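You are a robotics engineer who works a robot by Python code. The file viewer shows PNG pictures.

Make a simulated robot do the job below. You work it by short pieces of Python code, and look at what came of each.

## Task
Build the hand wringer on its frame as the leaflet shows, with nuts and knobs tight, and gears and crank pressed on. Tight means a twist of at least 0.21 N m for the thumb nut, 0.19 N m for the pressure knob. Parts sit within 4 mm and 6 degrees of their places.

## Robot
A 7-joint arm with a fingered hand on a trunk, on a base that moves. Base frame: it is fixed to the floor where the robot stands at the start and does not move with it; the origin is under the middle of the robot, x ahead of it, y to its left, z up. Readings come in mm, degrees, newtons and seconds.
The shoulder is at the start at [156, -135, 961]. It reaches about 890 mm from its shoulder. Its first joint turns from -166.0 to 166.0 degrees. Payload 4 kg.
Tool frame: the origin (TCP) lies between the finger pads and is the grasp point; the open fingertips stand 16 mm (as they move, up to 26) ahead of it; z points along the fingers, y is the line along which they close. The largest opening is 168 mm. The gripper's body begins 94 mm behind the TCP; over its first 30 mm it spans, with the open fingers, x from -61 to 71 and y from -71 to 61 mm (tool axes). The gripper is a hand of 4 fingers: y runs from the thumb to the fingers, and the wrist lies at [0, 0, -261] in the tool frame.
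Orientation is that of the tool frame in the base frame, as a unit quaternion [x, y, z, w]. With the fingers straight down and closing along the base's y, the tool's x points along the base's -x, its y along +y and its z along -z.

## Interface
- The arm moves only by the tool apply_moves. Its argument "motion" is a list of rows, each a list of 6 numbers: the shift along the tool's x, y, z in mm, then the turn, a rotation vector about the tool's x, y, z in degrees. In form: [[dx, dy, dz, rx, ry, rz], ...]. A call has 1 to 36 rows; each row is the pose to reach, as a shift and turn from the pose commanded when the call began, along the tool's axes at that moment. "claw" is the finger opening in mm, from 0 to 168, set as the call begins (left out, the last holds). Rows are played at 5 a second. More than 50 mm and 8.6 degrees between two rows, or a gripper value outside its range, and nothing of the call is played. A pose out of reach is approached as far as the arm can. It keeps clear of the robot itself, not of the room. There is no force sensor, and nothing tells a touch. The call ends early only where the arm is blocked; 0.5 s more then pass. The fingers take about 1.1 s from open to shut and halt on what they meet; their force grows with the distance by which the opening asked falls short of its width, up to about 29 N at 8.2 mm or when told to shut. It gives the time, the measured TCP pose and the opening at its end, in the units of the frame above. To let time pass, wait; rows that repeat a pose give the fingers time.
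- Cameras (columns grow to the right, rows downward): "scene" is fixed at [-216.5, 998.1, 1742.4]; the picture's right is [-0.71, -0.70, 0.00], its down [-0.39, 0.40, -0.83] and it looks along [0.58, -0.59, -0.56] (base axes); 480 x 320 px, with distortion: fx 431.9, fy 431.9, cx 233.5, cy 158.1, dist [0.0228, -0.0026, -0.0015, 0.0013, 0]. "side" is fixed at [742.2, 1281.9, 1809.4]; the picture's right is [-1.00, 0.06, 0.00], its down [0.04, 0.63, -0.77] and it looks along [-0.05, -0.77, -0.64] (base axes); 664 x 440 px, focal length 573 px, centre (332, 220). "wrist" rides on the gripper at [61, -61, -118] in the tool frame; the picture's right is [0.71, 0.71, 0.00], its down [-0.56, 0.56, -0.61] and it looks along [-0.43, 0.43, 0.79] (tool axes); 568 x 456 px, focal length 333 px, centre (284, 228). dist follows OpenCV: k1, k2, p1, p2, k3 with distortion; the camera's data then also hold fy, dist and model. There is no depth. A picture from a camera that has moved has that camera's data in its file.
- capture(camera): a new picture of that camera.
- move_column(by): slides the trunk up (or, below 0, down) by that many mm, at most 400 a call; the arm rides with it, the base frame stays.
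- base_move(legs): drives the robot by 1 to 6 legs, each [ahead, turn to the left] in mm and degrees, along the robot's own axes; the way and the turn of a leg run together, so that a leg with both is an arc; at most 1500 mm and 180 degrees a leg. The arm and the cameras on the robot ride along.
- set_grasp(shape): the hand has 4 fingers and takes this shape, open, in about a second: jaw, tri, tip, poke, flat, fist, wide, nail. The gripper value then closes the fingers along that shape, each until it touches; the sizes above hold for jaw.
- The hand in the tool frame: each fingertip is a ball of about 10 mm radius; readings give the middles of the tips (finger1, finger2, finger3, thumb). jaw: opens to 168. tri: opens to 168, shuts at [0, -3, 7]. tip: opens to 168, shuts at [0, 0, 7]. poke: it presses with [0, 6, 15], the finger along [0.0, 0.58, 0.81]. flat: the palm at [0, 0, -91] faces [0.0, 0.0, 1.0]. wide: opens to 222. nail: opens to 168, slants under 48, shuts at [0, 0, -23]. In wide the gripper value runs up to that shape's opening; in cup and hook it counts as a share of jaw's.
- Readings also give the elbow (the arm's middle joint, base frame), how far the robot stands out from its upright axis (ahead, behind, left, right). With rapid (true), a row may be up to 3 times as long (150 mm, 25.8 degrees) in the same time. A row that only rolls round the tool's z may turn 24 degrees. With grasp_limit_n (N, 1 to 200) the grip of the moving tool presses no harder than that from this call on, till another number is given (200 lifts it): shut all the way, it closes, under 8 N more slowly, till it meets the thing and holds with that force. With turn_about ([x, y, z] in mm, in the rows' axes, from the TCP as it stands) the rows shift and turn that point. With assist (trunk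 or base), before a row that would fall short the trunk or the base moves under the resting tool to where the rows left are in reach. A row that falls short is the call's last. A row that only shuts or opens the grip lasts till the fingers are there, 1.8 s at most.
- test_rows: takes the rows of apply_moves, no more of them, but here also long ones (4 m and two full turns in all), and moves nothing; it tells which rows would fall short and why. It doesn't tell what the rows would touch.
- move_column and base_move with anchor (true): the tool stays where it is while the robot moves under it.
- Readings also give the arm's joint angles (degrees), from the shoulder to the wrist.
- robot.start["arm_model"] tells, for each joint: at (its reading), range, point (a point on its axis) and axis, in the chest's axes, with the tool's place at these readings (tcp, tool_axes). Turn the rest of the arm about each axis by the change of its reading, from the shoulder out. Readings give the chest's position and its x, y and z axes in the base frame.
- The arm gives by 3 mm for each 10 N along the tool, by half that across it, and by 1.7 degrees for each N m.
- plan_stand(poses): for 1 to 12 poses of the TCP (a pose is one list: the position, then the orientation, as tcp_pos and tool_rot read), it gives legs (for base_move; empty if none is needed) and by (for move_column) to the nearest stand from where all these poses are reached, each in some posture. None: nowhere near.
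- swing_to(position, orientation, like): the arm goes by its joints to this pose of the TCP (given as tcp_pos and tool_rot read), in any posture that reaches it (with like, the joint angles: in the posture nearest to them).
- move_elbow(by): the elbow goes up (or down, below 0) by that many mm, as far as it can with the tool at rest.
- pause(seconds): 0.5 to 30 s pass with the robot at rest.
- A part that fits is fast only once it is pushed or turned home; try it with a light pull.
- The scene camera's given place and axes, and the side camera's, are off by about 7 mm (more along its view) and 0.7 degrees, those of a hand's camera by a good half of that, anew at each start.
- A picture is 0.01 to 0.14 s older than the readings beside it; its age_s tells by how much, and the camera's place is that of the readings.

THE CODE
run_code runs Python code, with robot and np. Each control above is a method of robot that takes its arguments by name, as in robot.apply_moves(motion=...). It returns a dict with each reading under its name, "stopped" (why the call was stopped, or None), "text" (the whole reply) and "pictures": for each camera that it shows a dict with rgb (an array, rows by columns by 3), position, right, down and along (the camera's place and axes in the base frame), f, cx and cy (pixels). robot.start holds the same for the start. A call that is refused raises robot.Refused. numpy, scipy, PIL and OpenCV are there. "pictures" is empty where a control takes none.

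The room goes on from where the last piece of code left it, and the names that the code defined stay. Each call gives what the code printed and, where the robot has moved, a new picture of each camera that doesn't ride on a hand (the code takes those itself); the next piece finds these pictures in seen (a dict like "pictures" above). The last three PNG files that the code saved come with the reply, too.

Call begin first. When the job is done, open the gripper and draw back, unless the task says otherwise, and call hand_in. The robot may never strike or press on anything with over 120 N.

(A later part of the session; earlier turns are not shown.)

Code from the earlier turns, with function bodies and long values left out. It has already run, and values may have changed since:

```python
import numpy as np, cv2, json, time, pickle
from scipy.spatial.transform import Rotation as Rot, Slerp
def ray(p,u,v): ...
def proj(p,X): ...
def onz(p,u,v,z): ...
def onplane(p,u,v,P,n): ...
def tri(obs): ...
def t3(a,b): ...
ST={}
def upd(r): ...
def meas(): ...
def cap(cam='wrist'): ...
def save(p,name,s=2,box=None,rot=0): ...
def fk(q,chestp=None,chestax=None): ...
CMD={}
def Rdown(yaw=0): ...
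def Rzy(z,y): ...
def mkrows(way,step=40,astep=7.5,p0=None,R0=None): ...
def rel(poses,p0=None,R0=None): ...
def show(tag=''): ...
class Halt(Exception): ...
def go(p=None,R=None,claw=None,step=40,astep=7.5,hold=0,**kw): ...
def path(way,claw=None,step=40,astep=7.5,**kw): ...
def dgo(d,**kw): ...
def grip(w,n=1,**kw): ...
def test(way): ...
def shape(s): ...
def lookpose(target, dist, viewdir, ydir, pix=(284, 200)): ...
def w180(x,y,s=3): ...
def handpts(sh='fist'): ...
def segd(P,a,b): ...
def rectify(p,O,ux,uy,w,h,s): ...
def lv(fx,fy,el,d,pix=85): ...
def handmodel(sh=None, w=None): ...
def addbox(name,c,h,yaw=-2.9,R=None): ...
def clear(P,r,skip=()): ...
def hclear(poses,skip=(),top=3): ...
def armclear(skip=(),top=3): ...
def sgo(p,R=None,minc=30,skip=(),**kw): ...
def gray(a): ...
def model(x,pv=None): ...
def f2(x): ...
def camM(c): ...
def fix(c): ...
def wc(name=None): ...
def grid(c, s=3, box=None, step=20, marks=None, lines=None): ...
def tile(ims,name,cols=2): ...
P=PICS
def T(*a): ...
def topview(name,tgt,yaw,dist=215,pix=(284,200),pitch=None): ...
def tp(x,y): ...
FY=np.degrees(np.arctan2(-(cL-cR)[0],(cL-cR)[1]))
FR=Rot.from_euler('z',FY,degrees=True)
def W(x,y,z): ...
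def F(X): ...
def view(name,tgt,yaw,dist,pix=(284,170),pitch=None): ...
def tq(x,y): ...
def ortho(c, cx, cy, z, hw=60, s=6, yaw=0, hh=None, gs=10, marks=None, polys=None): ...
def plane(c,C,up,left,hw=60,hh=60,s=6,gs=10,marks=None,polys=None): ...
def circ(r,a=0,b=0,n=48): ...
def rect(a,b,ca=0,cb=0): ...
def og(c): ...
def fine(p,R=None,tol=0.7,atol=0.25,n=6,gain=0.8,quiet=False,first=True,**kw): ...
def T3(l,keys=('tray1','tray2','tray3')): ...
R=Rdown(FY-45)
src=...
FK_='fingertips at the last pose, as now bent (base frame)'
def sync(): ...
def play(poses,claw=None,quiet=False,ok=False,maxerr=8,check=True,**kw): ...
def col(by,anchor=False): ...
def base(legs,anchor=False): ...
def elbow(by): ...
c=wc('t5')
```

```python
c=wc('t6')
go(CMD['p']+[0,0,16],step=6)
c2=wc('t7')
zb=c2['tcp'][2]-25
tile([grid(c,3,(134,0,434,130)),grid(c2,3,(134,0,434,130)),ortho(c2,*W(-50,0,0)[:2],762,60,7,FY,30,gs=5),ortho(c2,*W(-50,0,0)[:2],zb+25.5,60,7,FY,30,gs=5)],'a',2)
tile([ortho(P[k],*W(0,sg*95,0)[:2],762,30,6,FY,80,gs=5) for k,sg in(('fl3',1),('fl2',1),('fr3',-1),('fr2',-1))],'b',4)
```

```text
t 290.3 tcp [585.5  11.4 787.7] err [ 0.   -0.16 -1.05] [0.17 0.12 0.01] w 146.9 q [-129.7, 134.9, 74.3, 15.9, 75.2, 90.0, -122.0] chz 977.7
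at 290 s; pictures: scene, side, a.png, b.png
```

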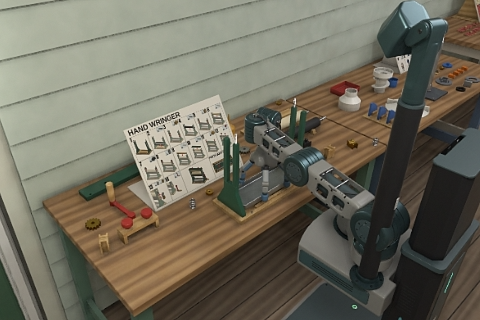

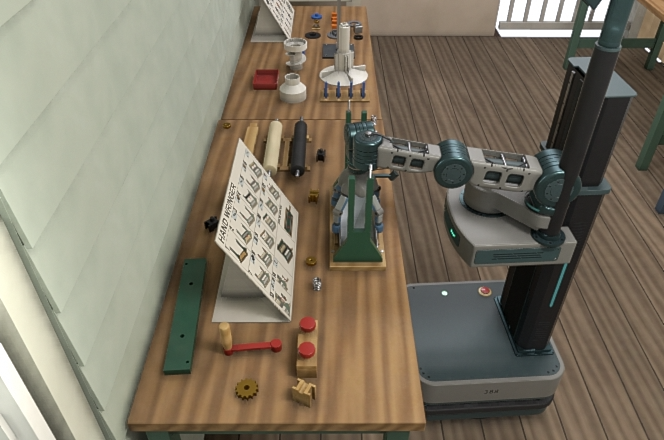

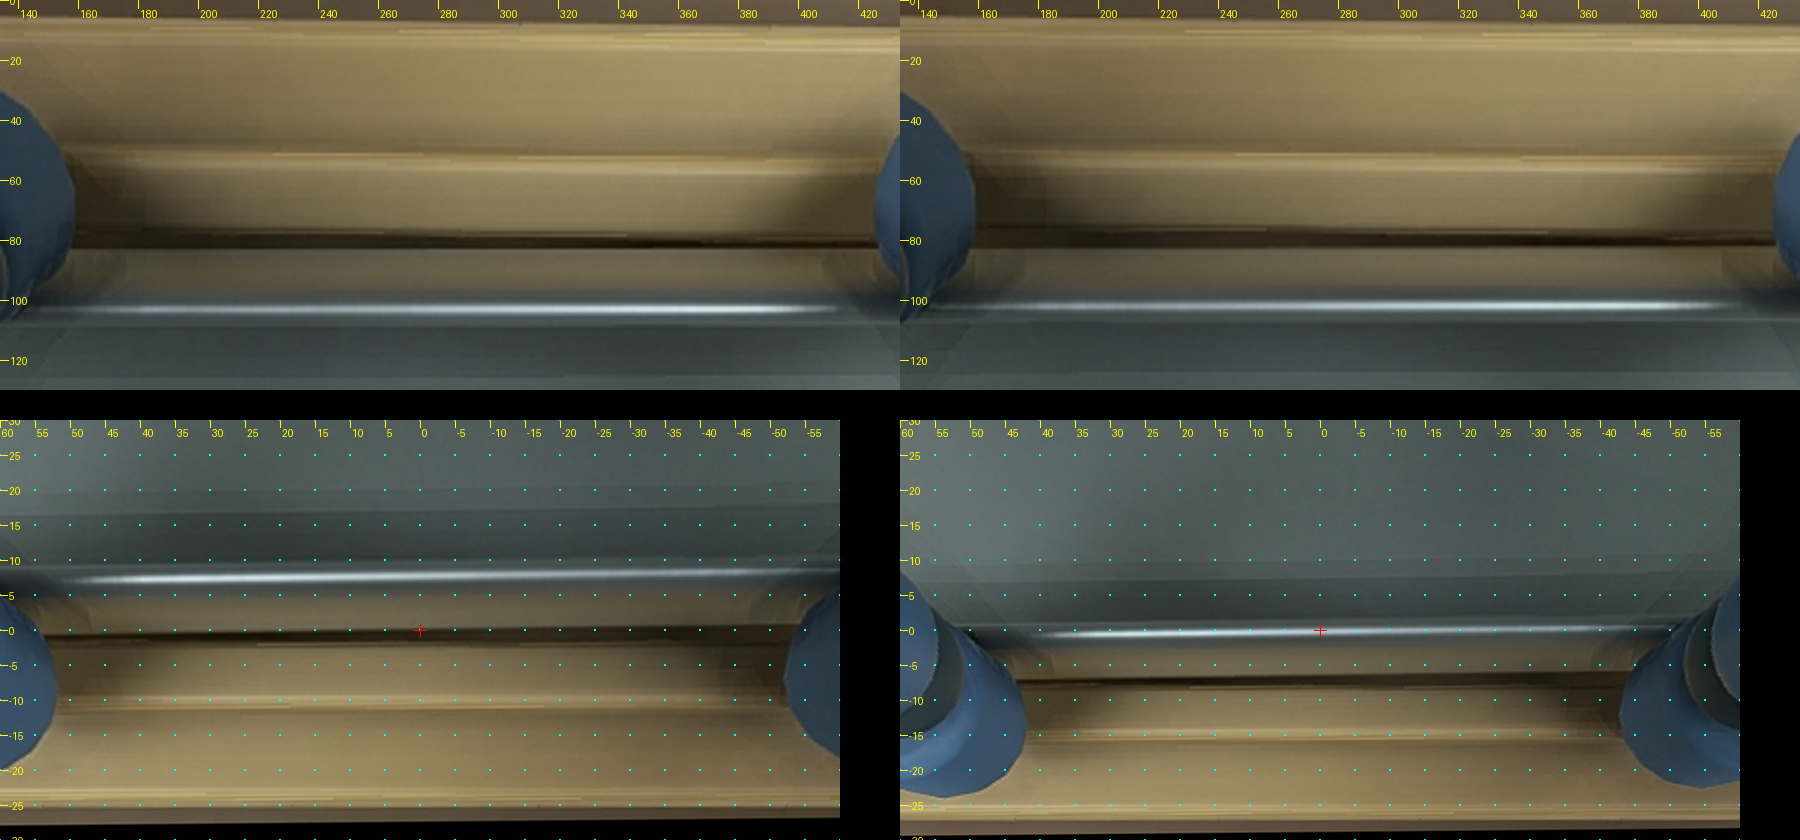

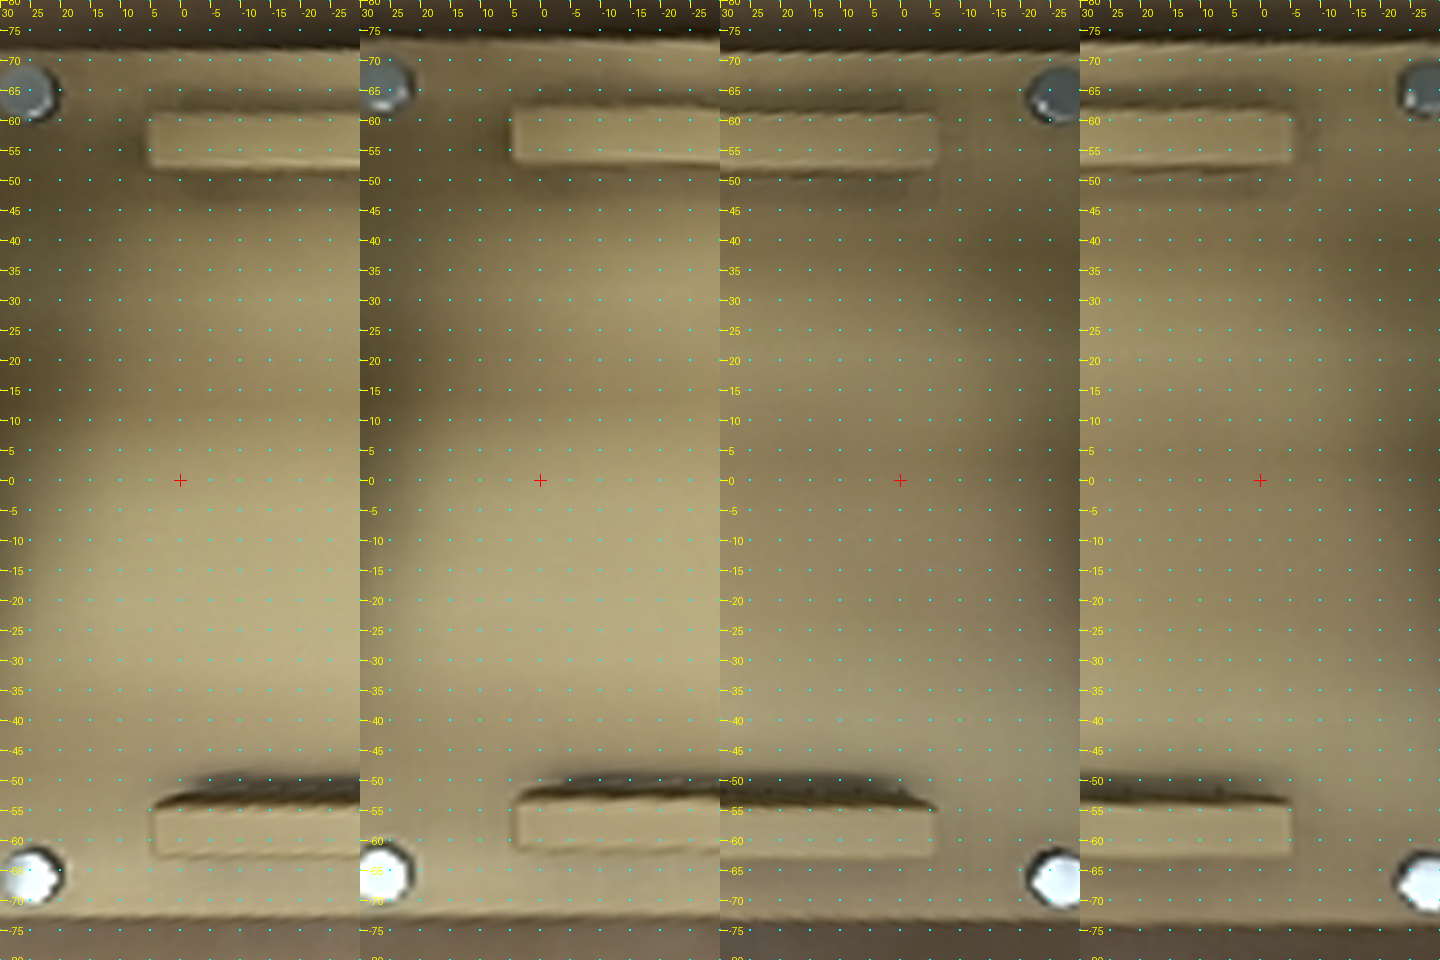

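```python
R=Rdown(FY-45-0.8)
fine(W(0.2,0,791),R)
for i in range(6):
    dgo([0,0,-2.5],quiet=True);e=meas()[0]-CMD['p'];print(F(meas()[0]),e,np.array(ST['fingertips'])[:,2])
    if e[2]>3.5: break
c=wc('t6');tile([grid(c,1.7,step=50)],'a',1)
```

```text
fine 5 [587.9  10.6 790.8] err [ 0.52 -0.1  -0.2 ] [ 0.22 -0.35  0.04] w 146.7
[  0.03  -0.21 790.2 ] [-0.75  0.77  0.66] [8.1 7.  7.5 6.7]
[  0.48  -0.98 785.7 ] [-0.35 -0.03 -1.34] [8.1 7.  7.5 6.7]
[ -1.21  -1.29 783.9 ] [-2.05 -0.23 -0.64] [8.1 7.  7.5 6.7]
[  0.2  -1.3 782.6] [-0.65 -0.33  0.56] [8.1 7.  7.5 6.7]
[  0.3   -1.29 782.1 ] [-0.55 -0.33  2.56] [8.1 7.  7.5 6.7]
[  0.35  -0.49 782.1 ] [-0.45  0.47  5.06] [8.1 7.  7.5 6.7]
at 297 s; pictures: scene, side, a.png
```

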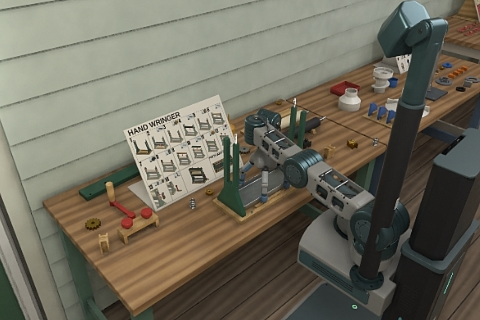

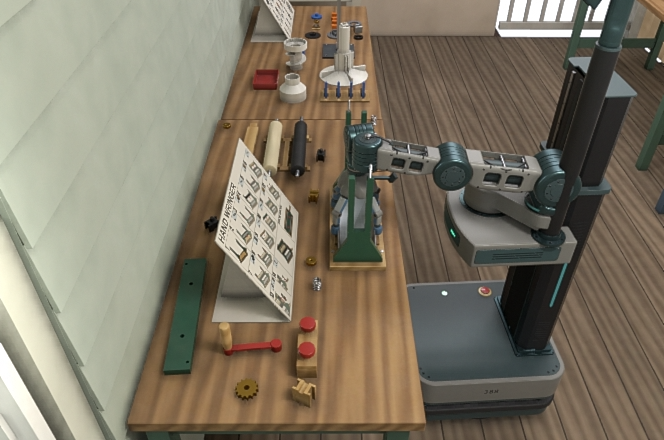

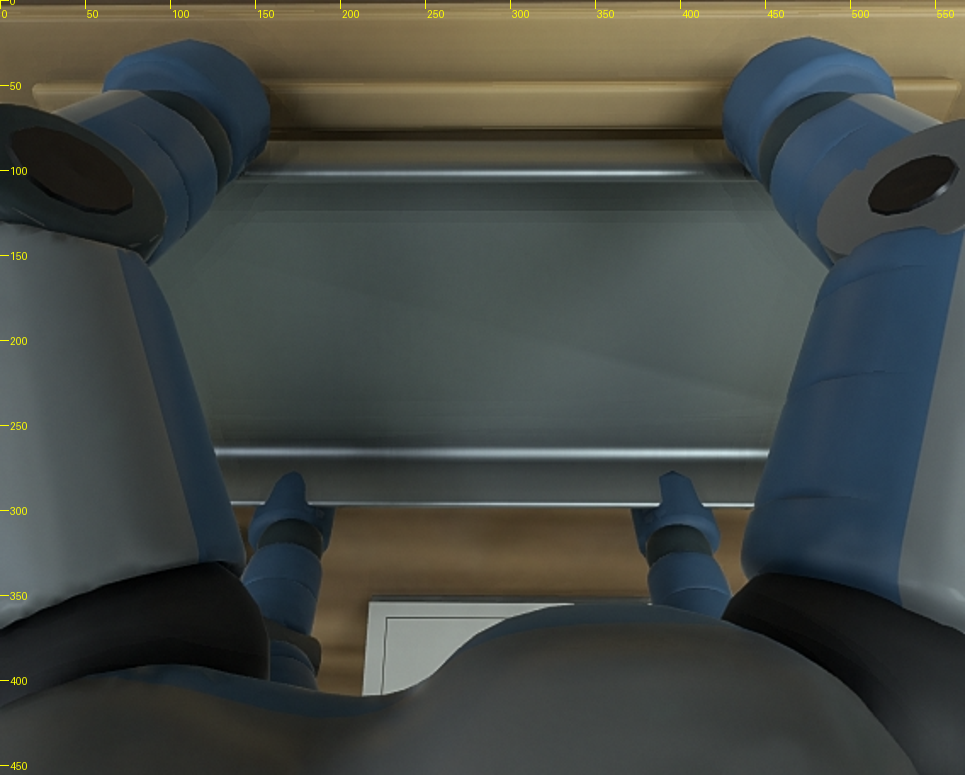

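```python
dgo([0,0,4.5],quiet=True)
grip(168,3);c=wc('t7')
dgo([0,0,40],step=10)
col(120);col(0.1) if False else None
go(W(0,0,1000),step=20);print(armclear())
c2=wc('t8');tile([grid(c,1.7,step=50),grid(c2,1.7,step=50)],'a',2)
```

```text
t 299.2 tcp [586.9   9.6 780.9] err [-1.05 -0.13 -0.64] [ 0.16 -0.3   0.3 ] w 167.5 q [-130.0, 135.3, 76.4, 13.2, 75.6, 90.2, -121.7] chz 977.9 
 t 300.4 tcp [588.3   9.6 821. ] err [ 0.35 -0.13 -0.54] [ 0.16 -0.3   0.3 ] w 167.7 q [-126.9, 133.1, 67.6, 22.0, 73.2, 90.2, -120.2] chz 977.9 
col t 302.5 tcp [587.3   9.3 940.4] err [-0.45 -0.07 -0.6 ] [ 0.14 -0.3   0.34] w 167.7 q [-126.0, 132.3, 67.4, 22.2, 74.9, 90.2, -121.9] chz 1095.9 
 t 303.4 tcp [586.6  11.5 998.1] err [-0.58  0.79 -1.9 ] [-0.07 -0.21  0.24] w 167.7 q [-118.1, 126.1, 54.0, 35.7, 69.5, 90.2, -118.3] chz 1095.9 
[('studR', 151), ('studL', 151), ('postR', 171)]
at 303 s; pictures: scene, side, a.png
```

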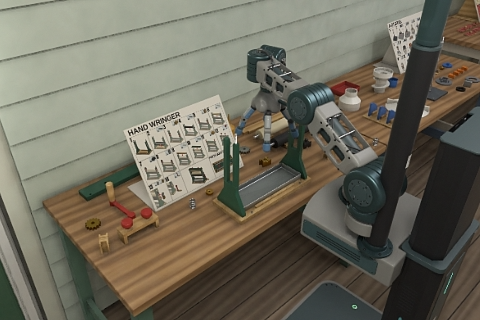

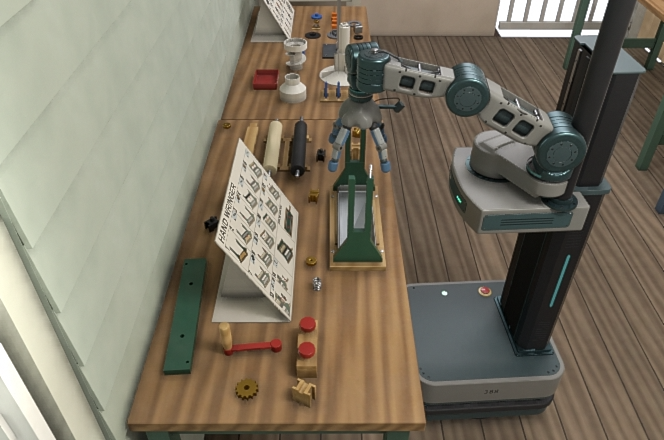

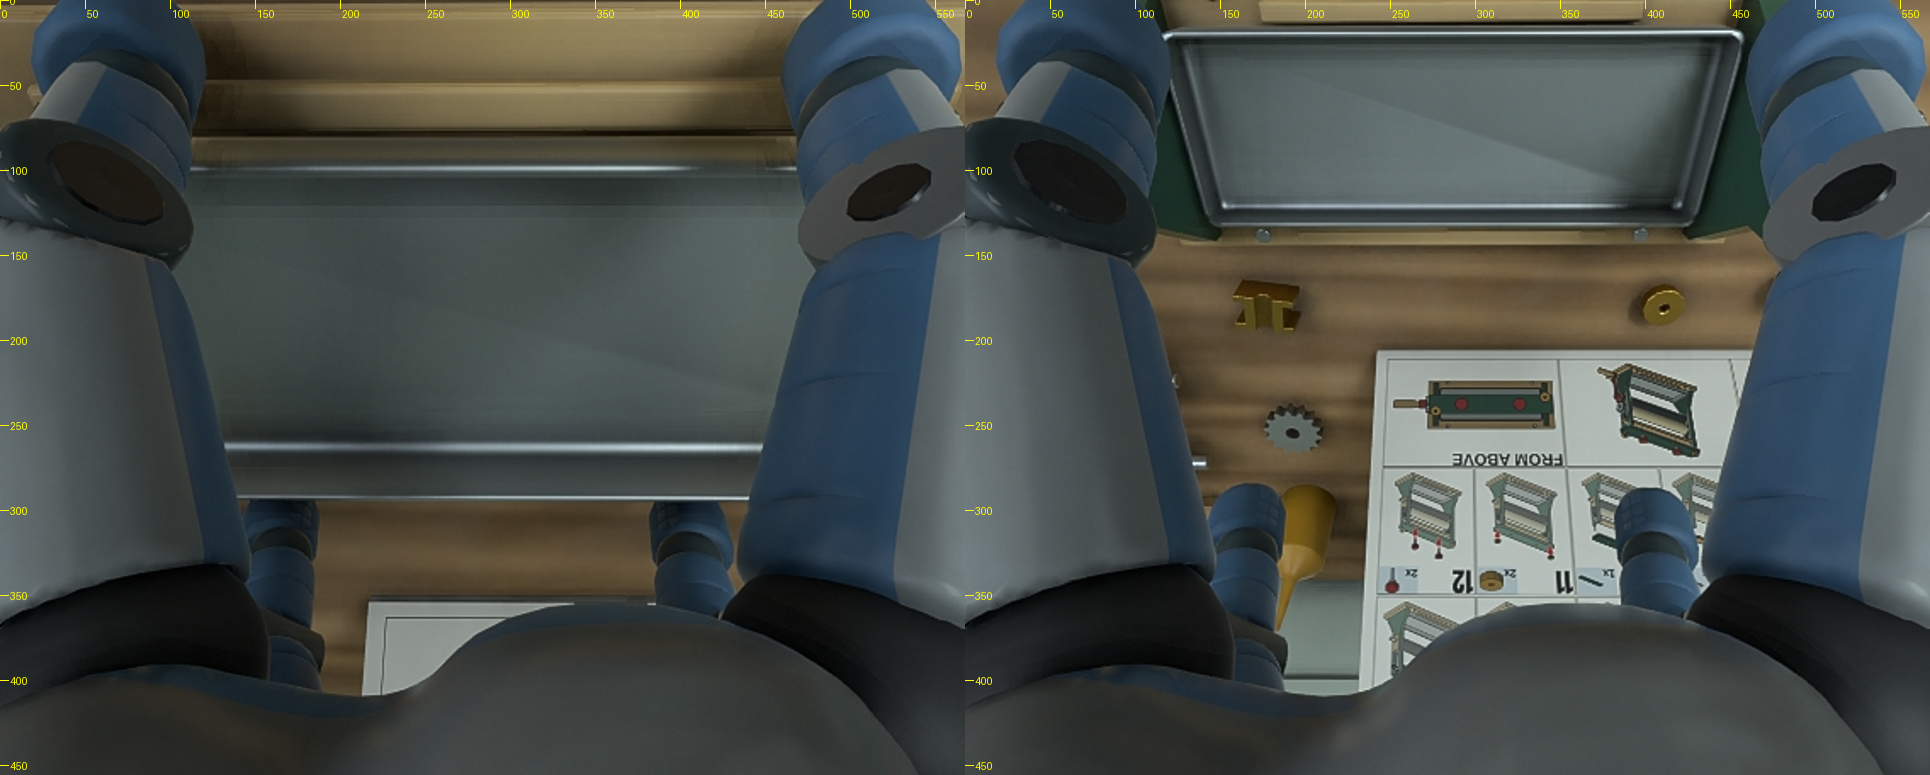

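```python
go(W(0,0,1150),step=30);
r=elbow(200);print(ST['elbow'])
print(r['text'])
```

```text
t 305.5 tcp [ 587.7    8.7 1145.3] err [ 0.52 -2.01 -4.7 ] [ 0.14 -0.3   0.24] w 167.7 q [-48.1, 67.8, -6.1, 94.6, 13.9, 91.3, -74.4] chz 1098.9 
elbow t 305.9 tcp [ 589.1    9.6 1145.5] err [ 1.23  0.1  -1.  ] [-0.06 -0.1   0.01] w 167.7 q [-48.2, 67.8, -6.1, 94.5, 14.1, 91.4, -74.5] chz 1098.9 
[328.5, 120.7, 1359.7]
clock: 305.9
tcp_pos: [589.1, 9.6, 1145.5]
tool_rot: [0.417, 0.909, 0.003, 0.003]
grip_width: 167.7
shape: jaw
fingertips: [[93.6, -0.4, 6.4], [0.4, 93.6, 6.7], [-94.0, 0.0, 5.9], [0.8, -94.1, 7.0]]
joint angles: [-48.2, 67.8, -6.1, 94.5, 14.1, 91.4, -74.5]
elbow: [328.5, 120.7, 1359.7]
out of reach, approached as far as the arm can: row 1
trunk travel left (down, up): [-583.0, 7.0]
robot x, y, heading: [146.0, -1.9, 0.0]
stands out: [526.0, 255.0, 267.0, 267.0]
chest position: [147.9, 0.0, 1098.9]
chest axes: [[1.0, -0.0016, 0.0], [0.0016, 1.0, -0.0001], [0.0, 0.0001, 1.0]]
at 306 s; pictures: scene, side
```

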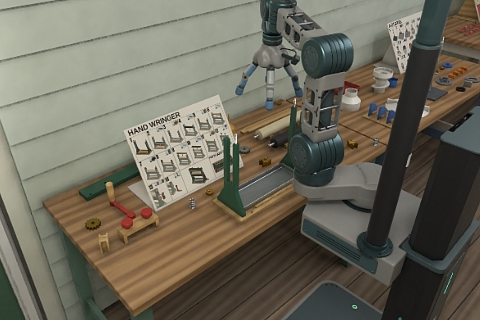

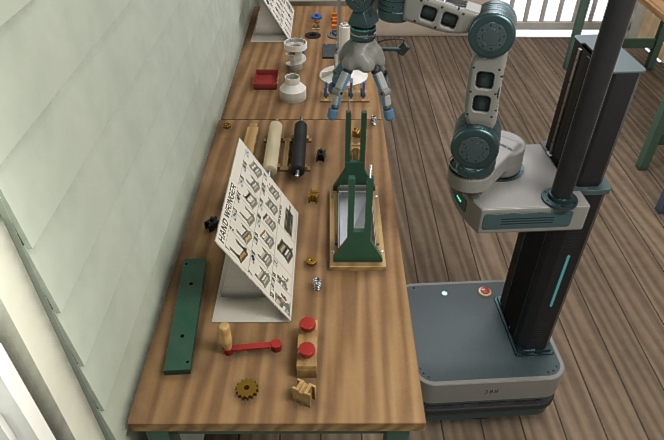

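```python
src=open('h8.py').read().replace("'short' in r['text']","'out of reach' in r['text']");open('h8.py','w').write(src);exec(src)
addbox('rollers',[820,-390,765],[90,170,35]);addbox('nb',[600,-950,900],[200,200,170]);addbox('tray',W(0,0,765),[51,150,13],FY)
shape('wide')
view('r1',[570,-480,750],-48,330)
view('r2',[590,-470,750],-138,340)
view('r3',[560,-480,750],10,330)
view('r4',[760,-380,760],-60,400)
tile([grid(P[k],1.7,step=50) for k in('r1','r2','r3','r4') if k in P],'a')
```

```text
r1 330 [ 502.9 -473.4  925.3] [('postR', 141), ('studR', 173)] [7.7, 66.3, 40.3, 75.2, -0.4, 64.5, -115.9]
r2 340 [ 594.4 -397.5  933.7] [('postR', 161), ('studR', 171)] [-6.5, 68.3, 40.1, 74.8, -0.1, 65.3, -13.8]
r3 330 [ 521.4 -537.4  923.7] [('postR', 131), ('nb', 163)] [22.1, 49.2, 48.4, 62.0, 0.1, 69.7, -171.8]
r4 400 [ 662.7 -353.8  997.9] [('postR', 161), ('studR', 173)] [-4.3, 56.0, 35.1, 70.0, -0.2, 74.9, -81.5]
at 321 s; pictures: scene, side, a.png
```

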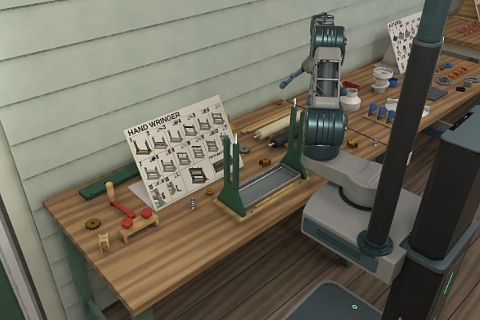

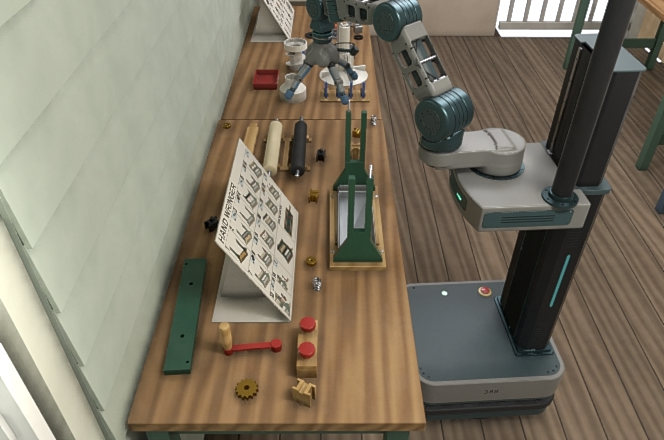

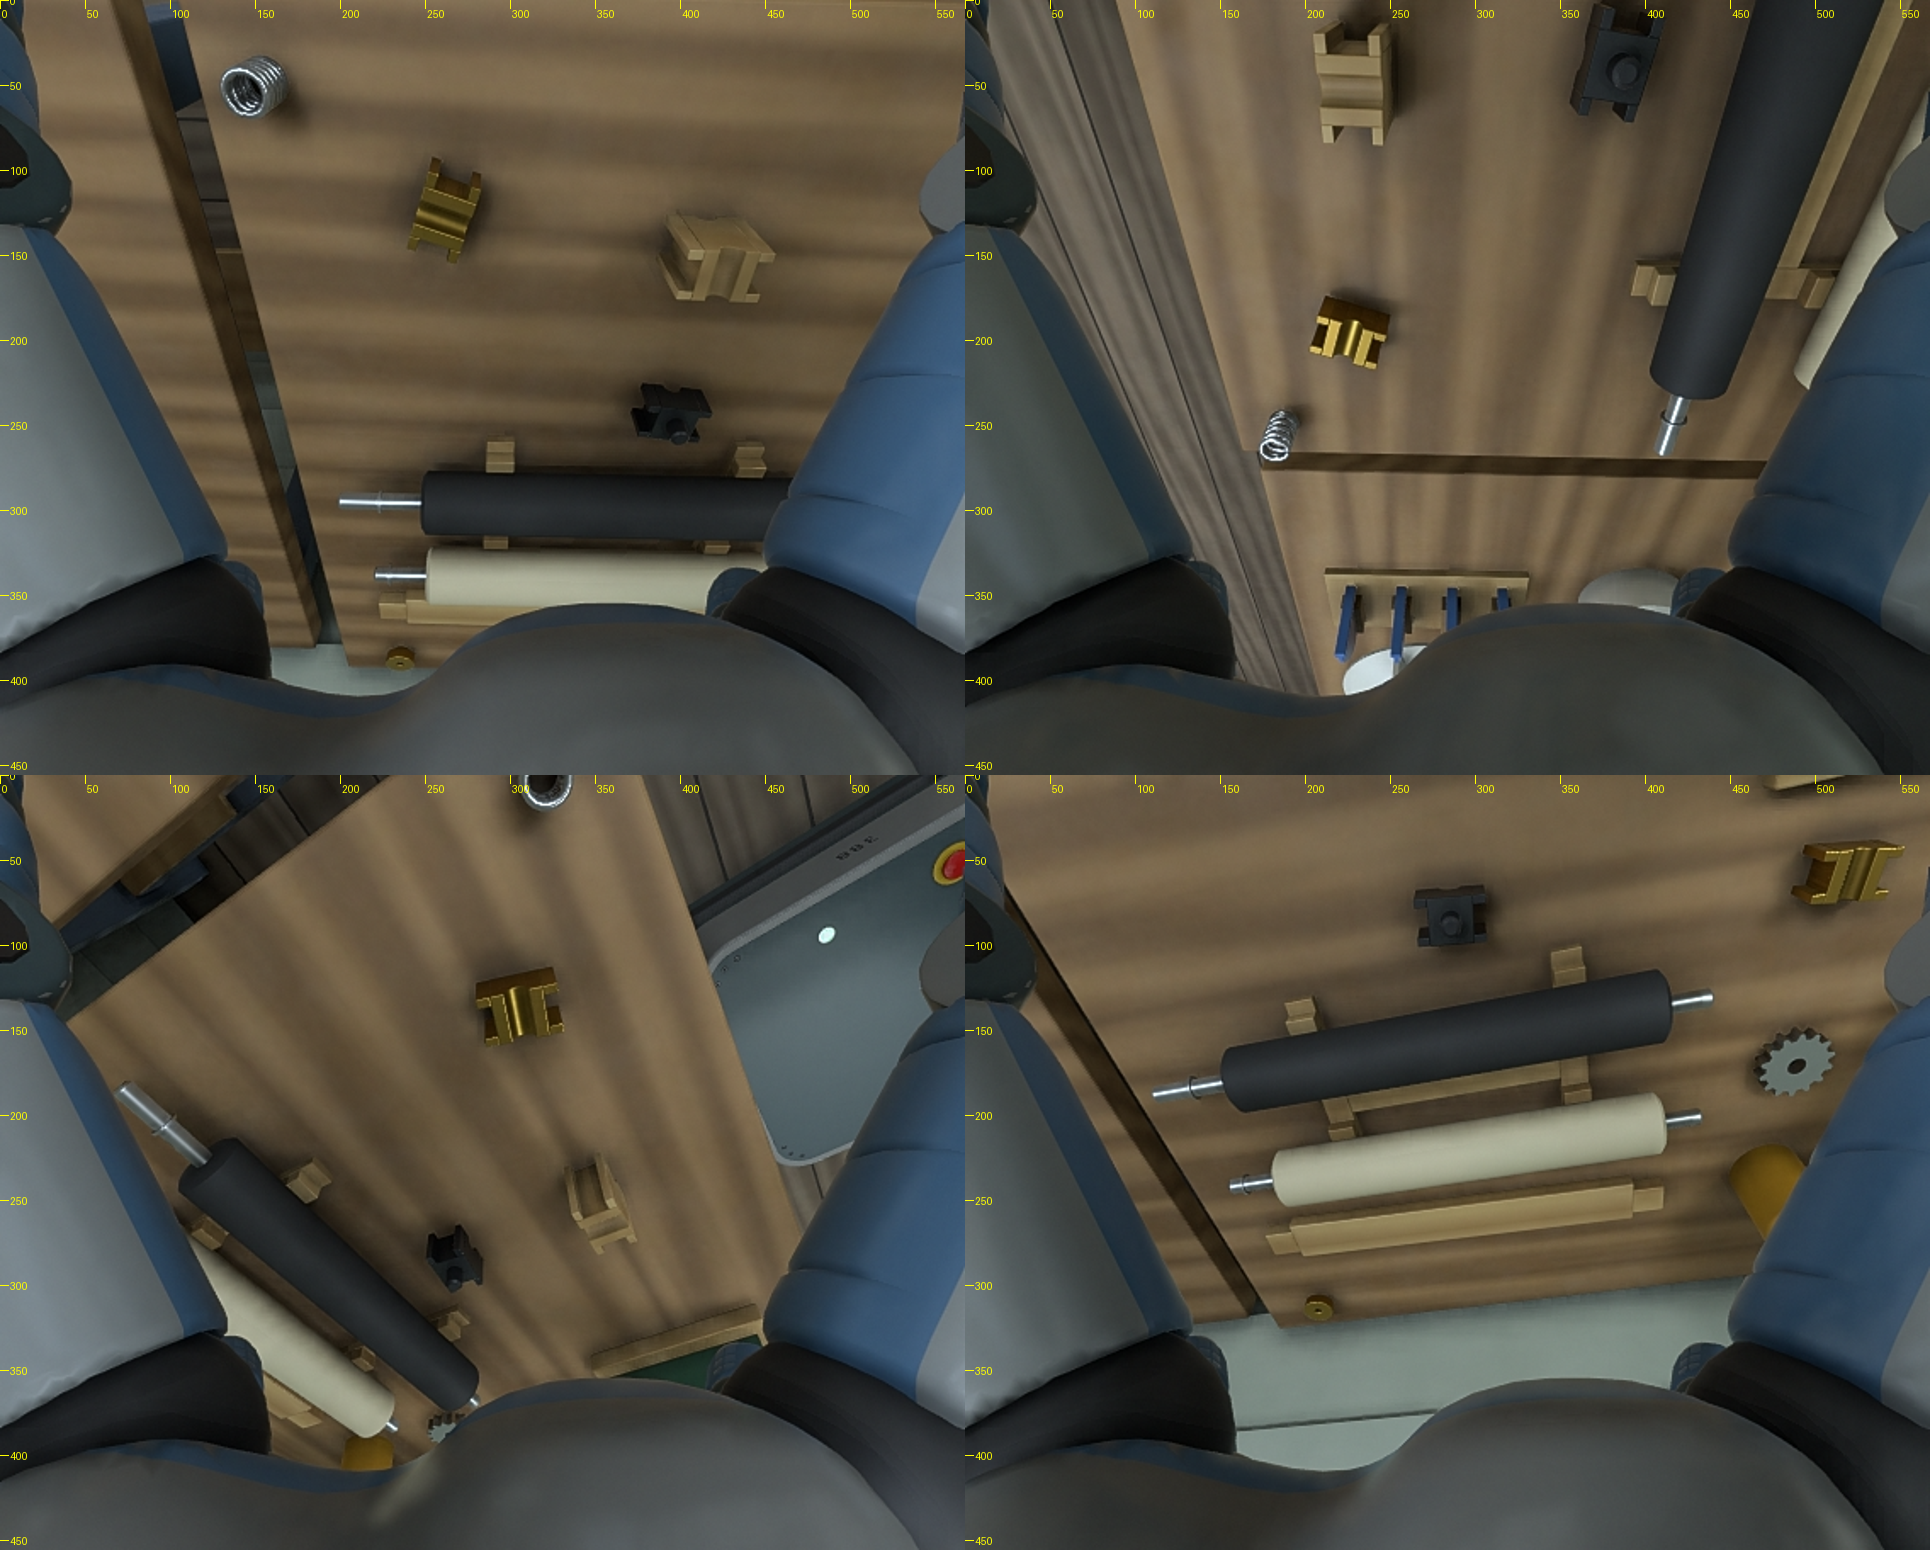

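```python
K=('r1','r2','r3','r4')
print('brass2',T3([(446,216),(1350,339),(521,1020),None],K))
print('spacer',T3([(723,276),(1353,84),(607,1230),None],K))
print('black peg',T3([(678,436),(1627,72),(453,1283),(1451,927)],K))
print('spring',T3([(246,95),(1274,450),None,None],K))
print('blk roller ends',T3([(339,501),(1660,452),(124,1087),(1153,1095)],K),T3([None,None,None,(1712,996)],K) if 0 else '')
print('nut2',T3([(400,662),None,None,(1319,1309)],K))
X=T3([(446,216),(1350,339),(521,1020),None],K)[0]
view('b1',X,-30,210,pix=(284,190));view('b2',X,-120,210,pix=(284,190))
tile([ortho(P[k],X[0],X[1],z,35,9,0,35,gs=5) for z in (756,760) for k in('b1','b2','r3')],'a',3)
tile([grid(P[k],4,(194,110,374,270)) for k in('b1','b2')],'b',2)
```

```text
brass2 (array([ 526.68, -497.16,  760.77]), [1.66, 0.27, 1.49])
spacer (array([ 552.5 , -357.85,  782.45]), [2.56, 1.11, 1.76])
black peg (array([ 669.98, -359.12,  772.17]), [0.8, 0.29, 0.83, 0.5])
spring (array([ 464.47, -577.99,  771.48]), [0.45, 0.45])
blk roller ends (array([ 725.93, -588.86,  771.91]), [0.43, 0.5, 0.67, 1.0]) 
nut2 (array([1003.33, -584.13,  750.2 ]), [0.02, 0.02])
b1 210 [ 502.6 -501.9  822.7] [('postR', 137), ('studR', 159)] [11.8, 62.3, 55.2, 71.5, -0.2, 53.4, -134.2]
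b2 210 [ 520.8 -474.5  822.7] [('postR', 135), ('studR', 152)] [5.7, 66.3, 53.6, 73.6, 0.0, 53.1, -41.9]
at 326 s; pictures: scene, side, a.png, b.png
```

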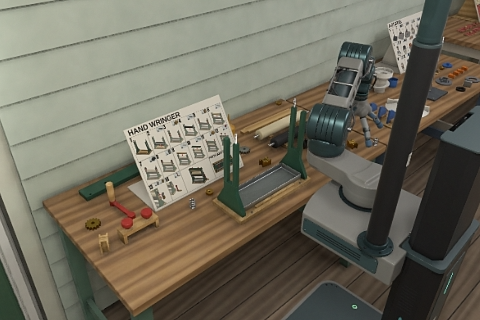

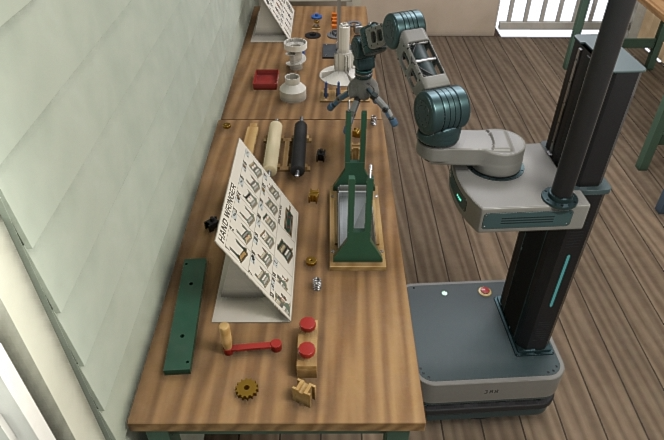

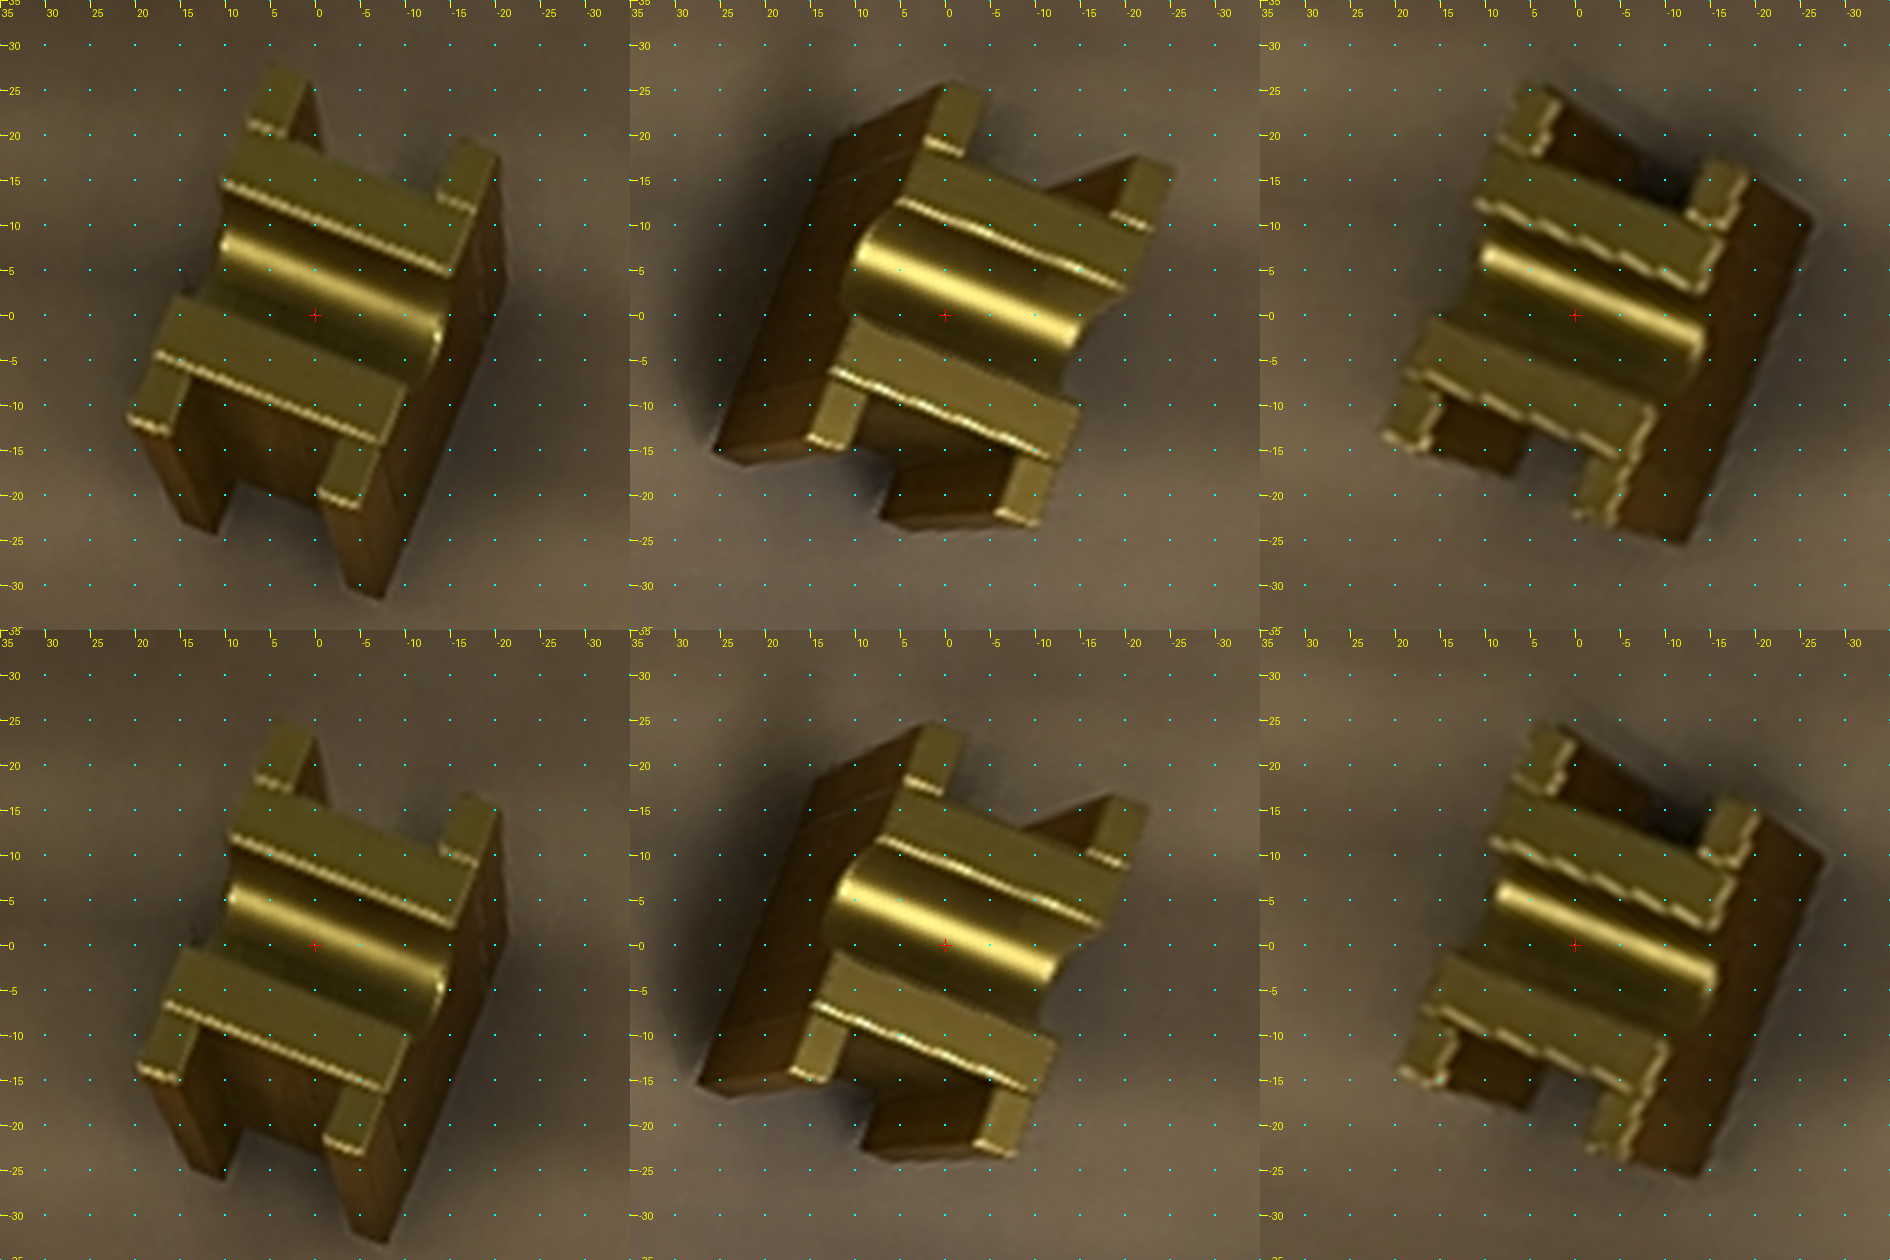

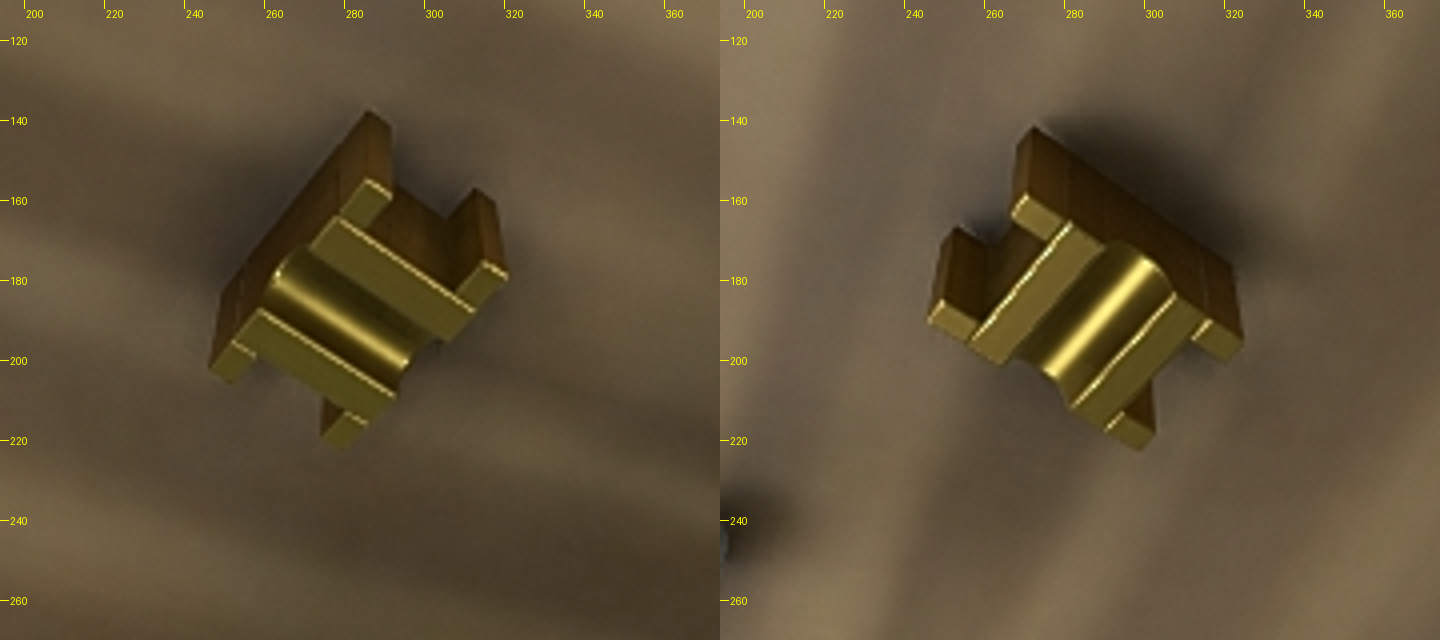

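```python
FX=FR.apply([1,0,0]);FYv=FR.apply([0,1,0]);UZ=np.array([0,0,1.])
ims=[]
for k,yy,sg in (('fl1',152,1),('fl2',152,1),('fr1',-152,-1),('tR-138',-152,-1)):
    c=dict(P[k],gamma=0.6);ims.append(plane(c,W(0,yy,940),UZ,-FX*sg,40,130,5.5,10))
tile(ims,'a',4)
def Hpoly(yaw,ca=0,cb=0,L=20.5,Wd=13.2,core=12.7,g=8.9):
    pts=[(L,Wd),(L,g),(core,g),(core,-g),(L,-g),(L,-Wd),(-L,-Wd),(-L,-g),(-core,-g),(-core,g),(-L,g),(-L,Wd),(L,Wd)]
    c,s=np.cos(np.radians(yaw)),np.sin(np.radians(yaw))
    return [(ca+c*a-s*b,cb+s*a+c*b) for a,b in pts]
tile([ortho(P[k],527.4,-497.5,760.5,30,10,-21,30,gs=5,polys=[Hpoly(0)]) for k in('b1','b2','r3')],'b',3)
```

```text
at 326 s; pictures: a.png, b.png
```

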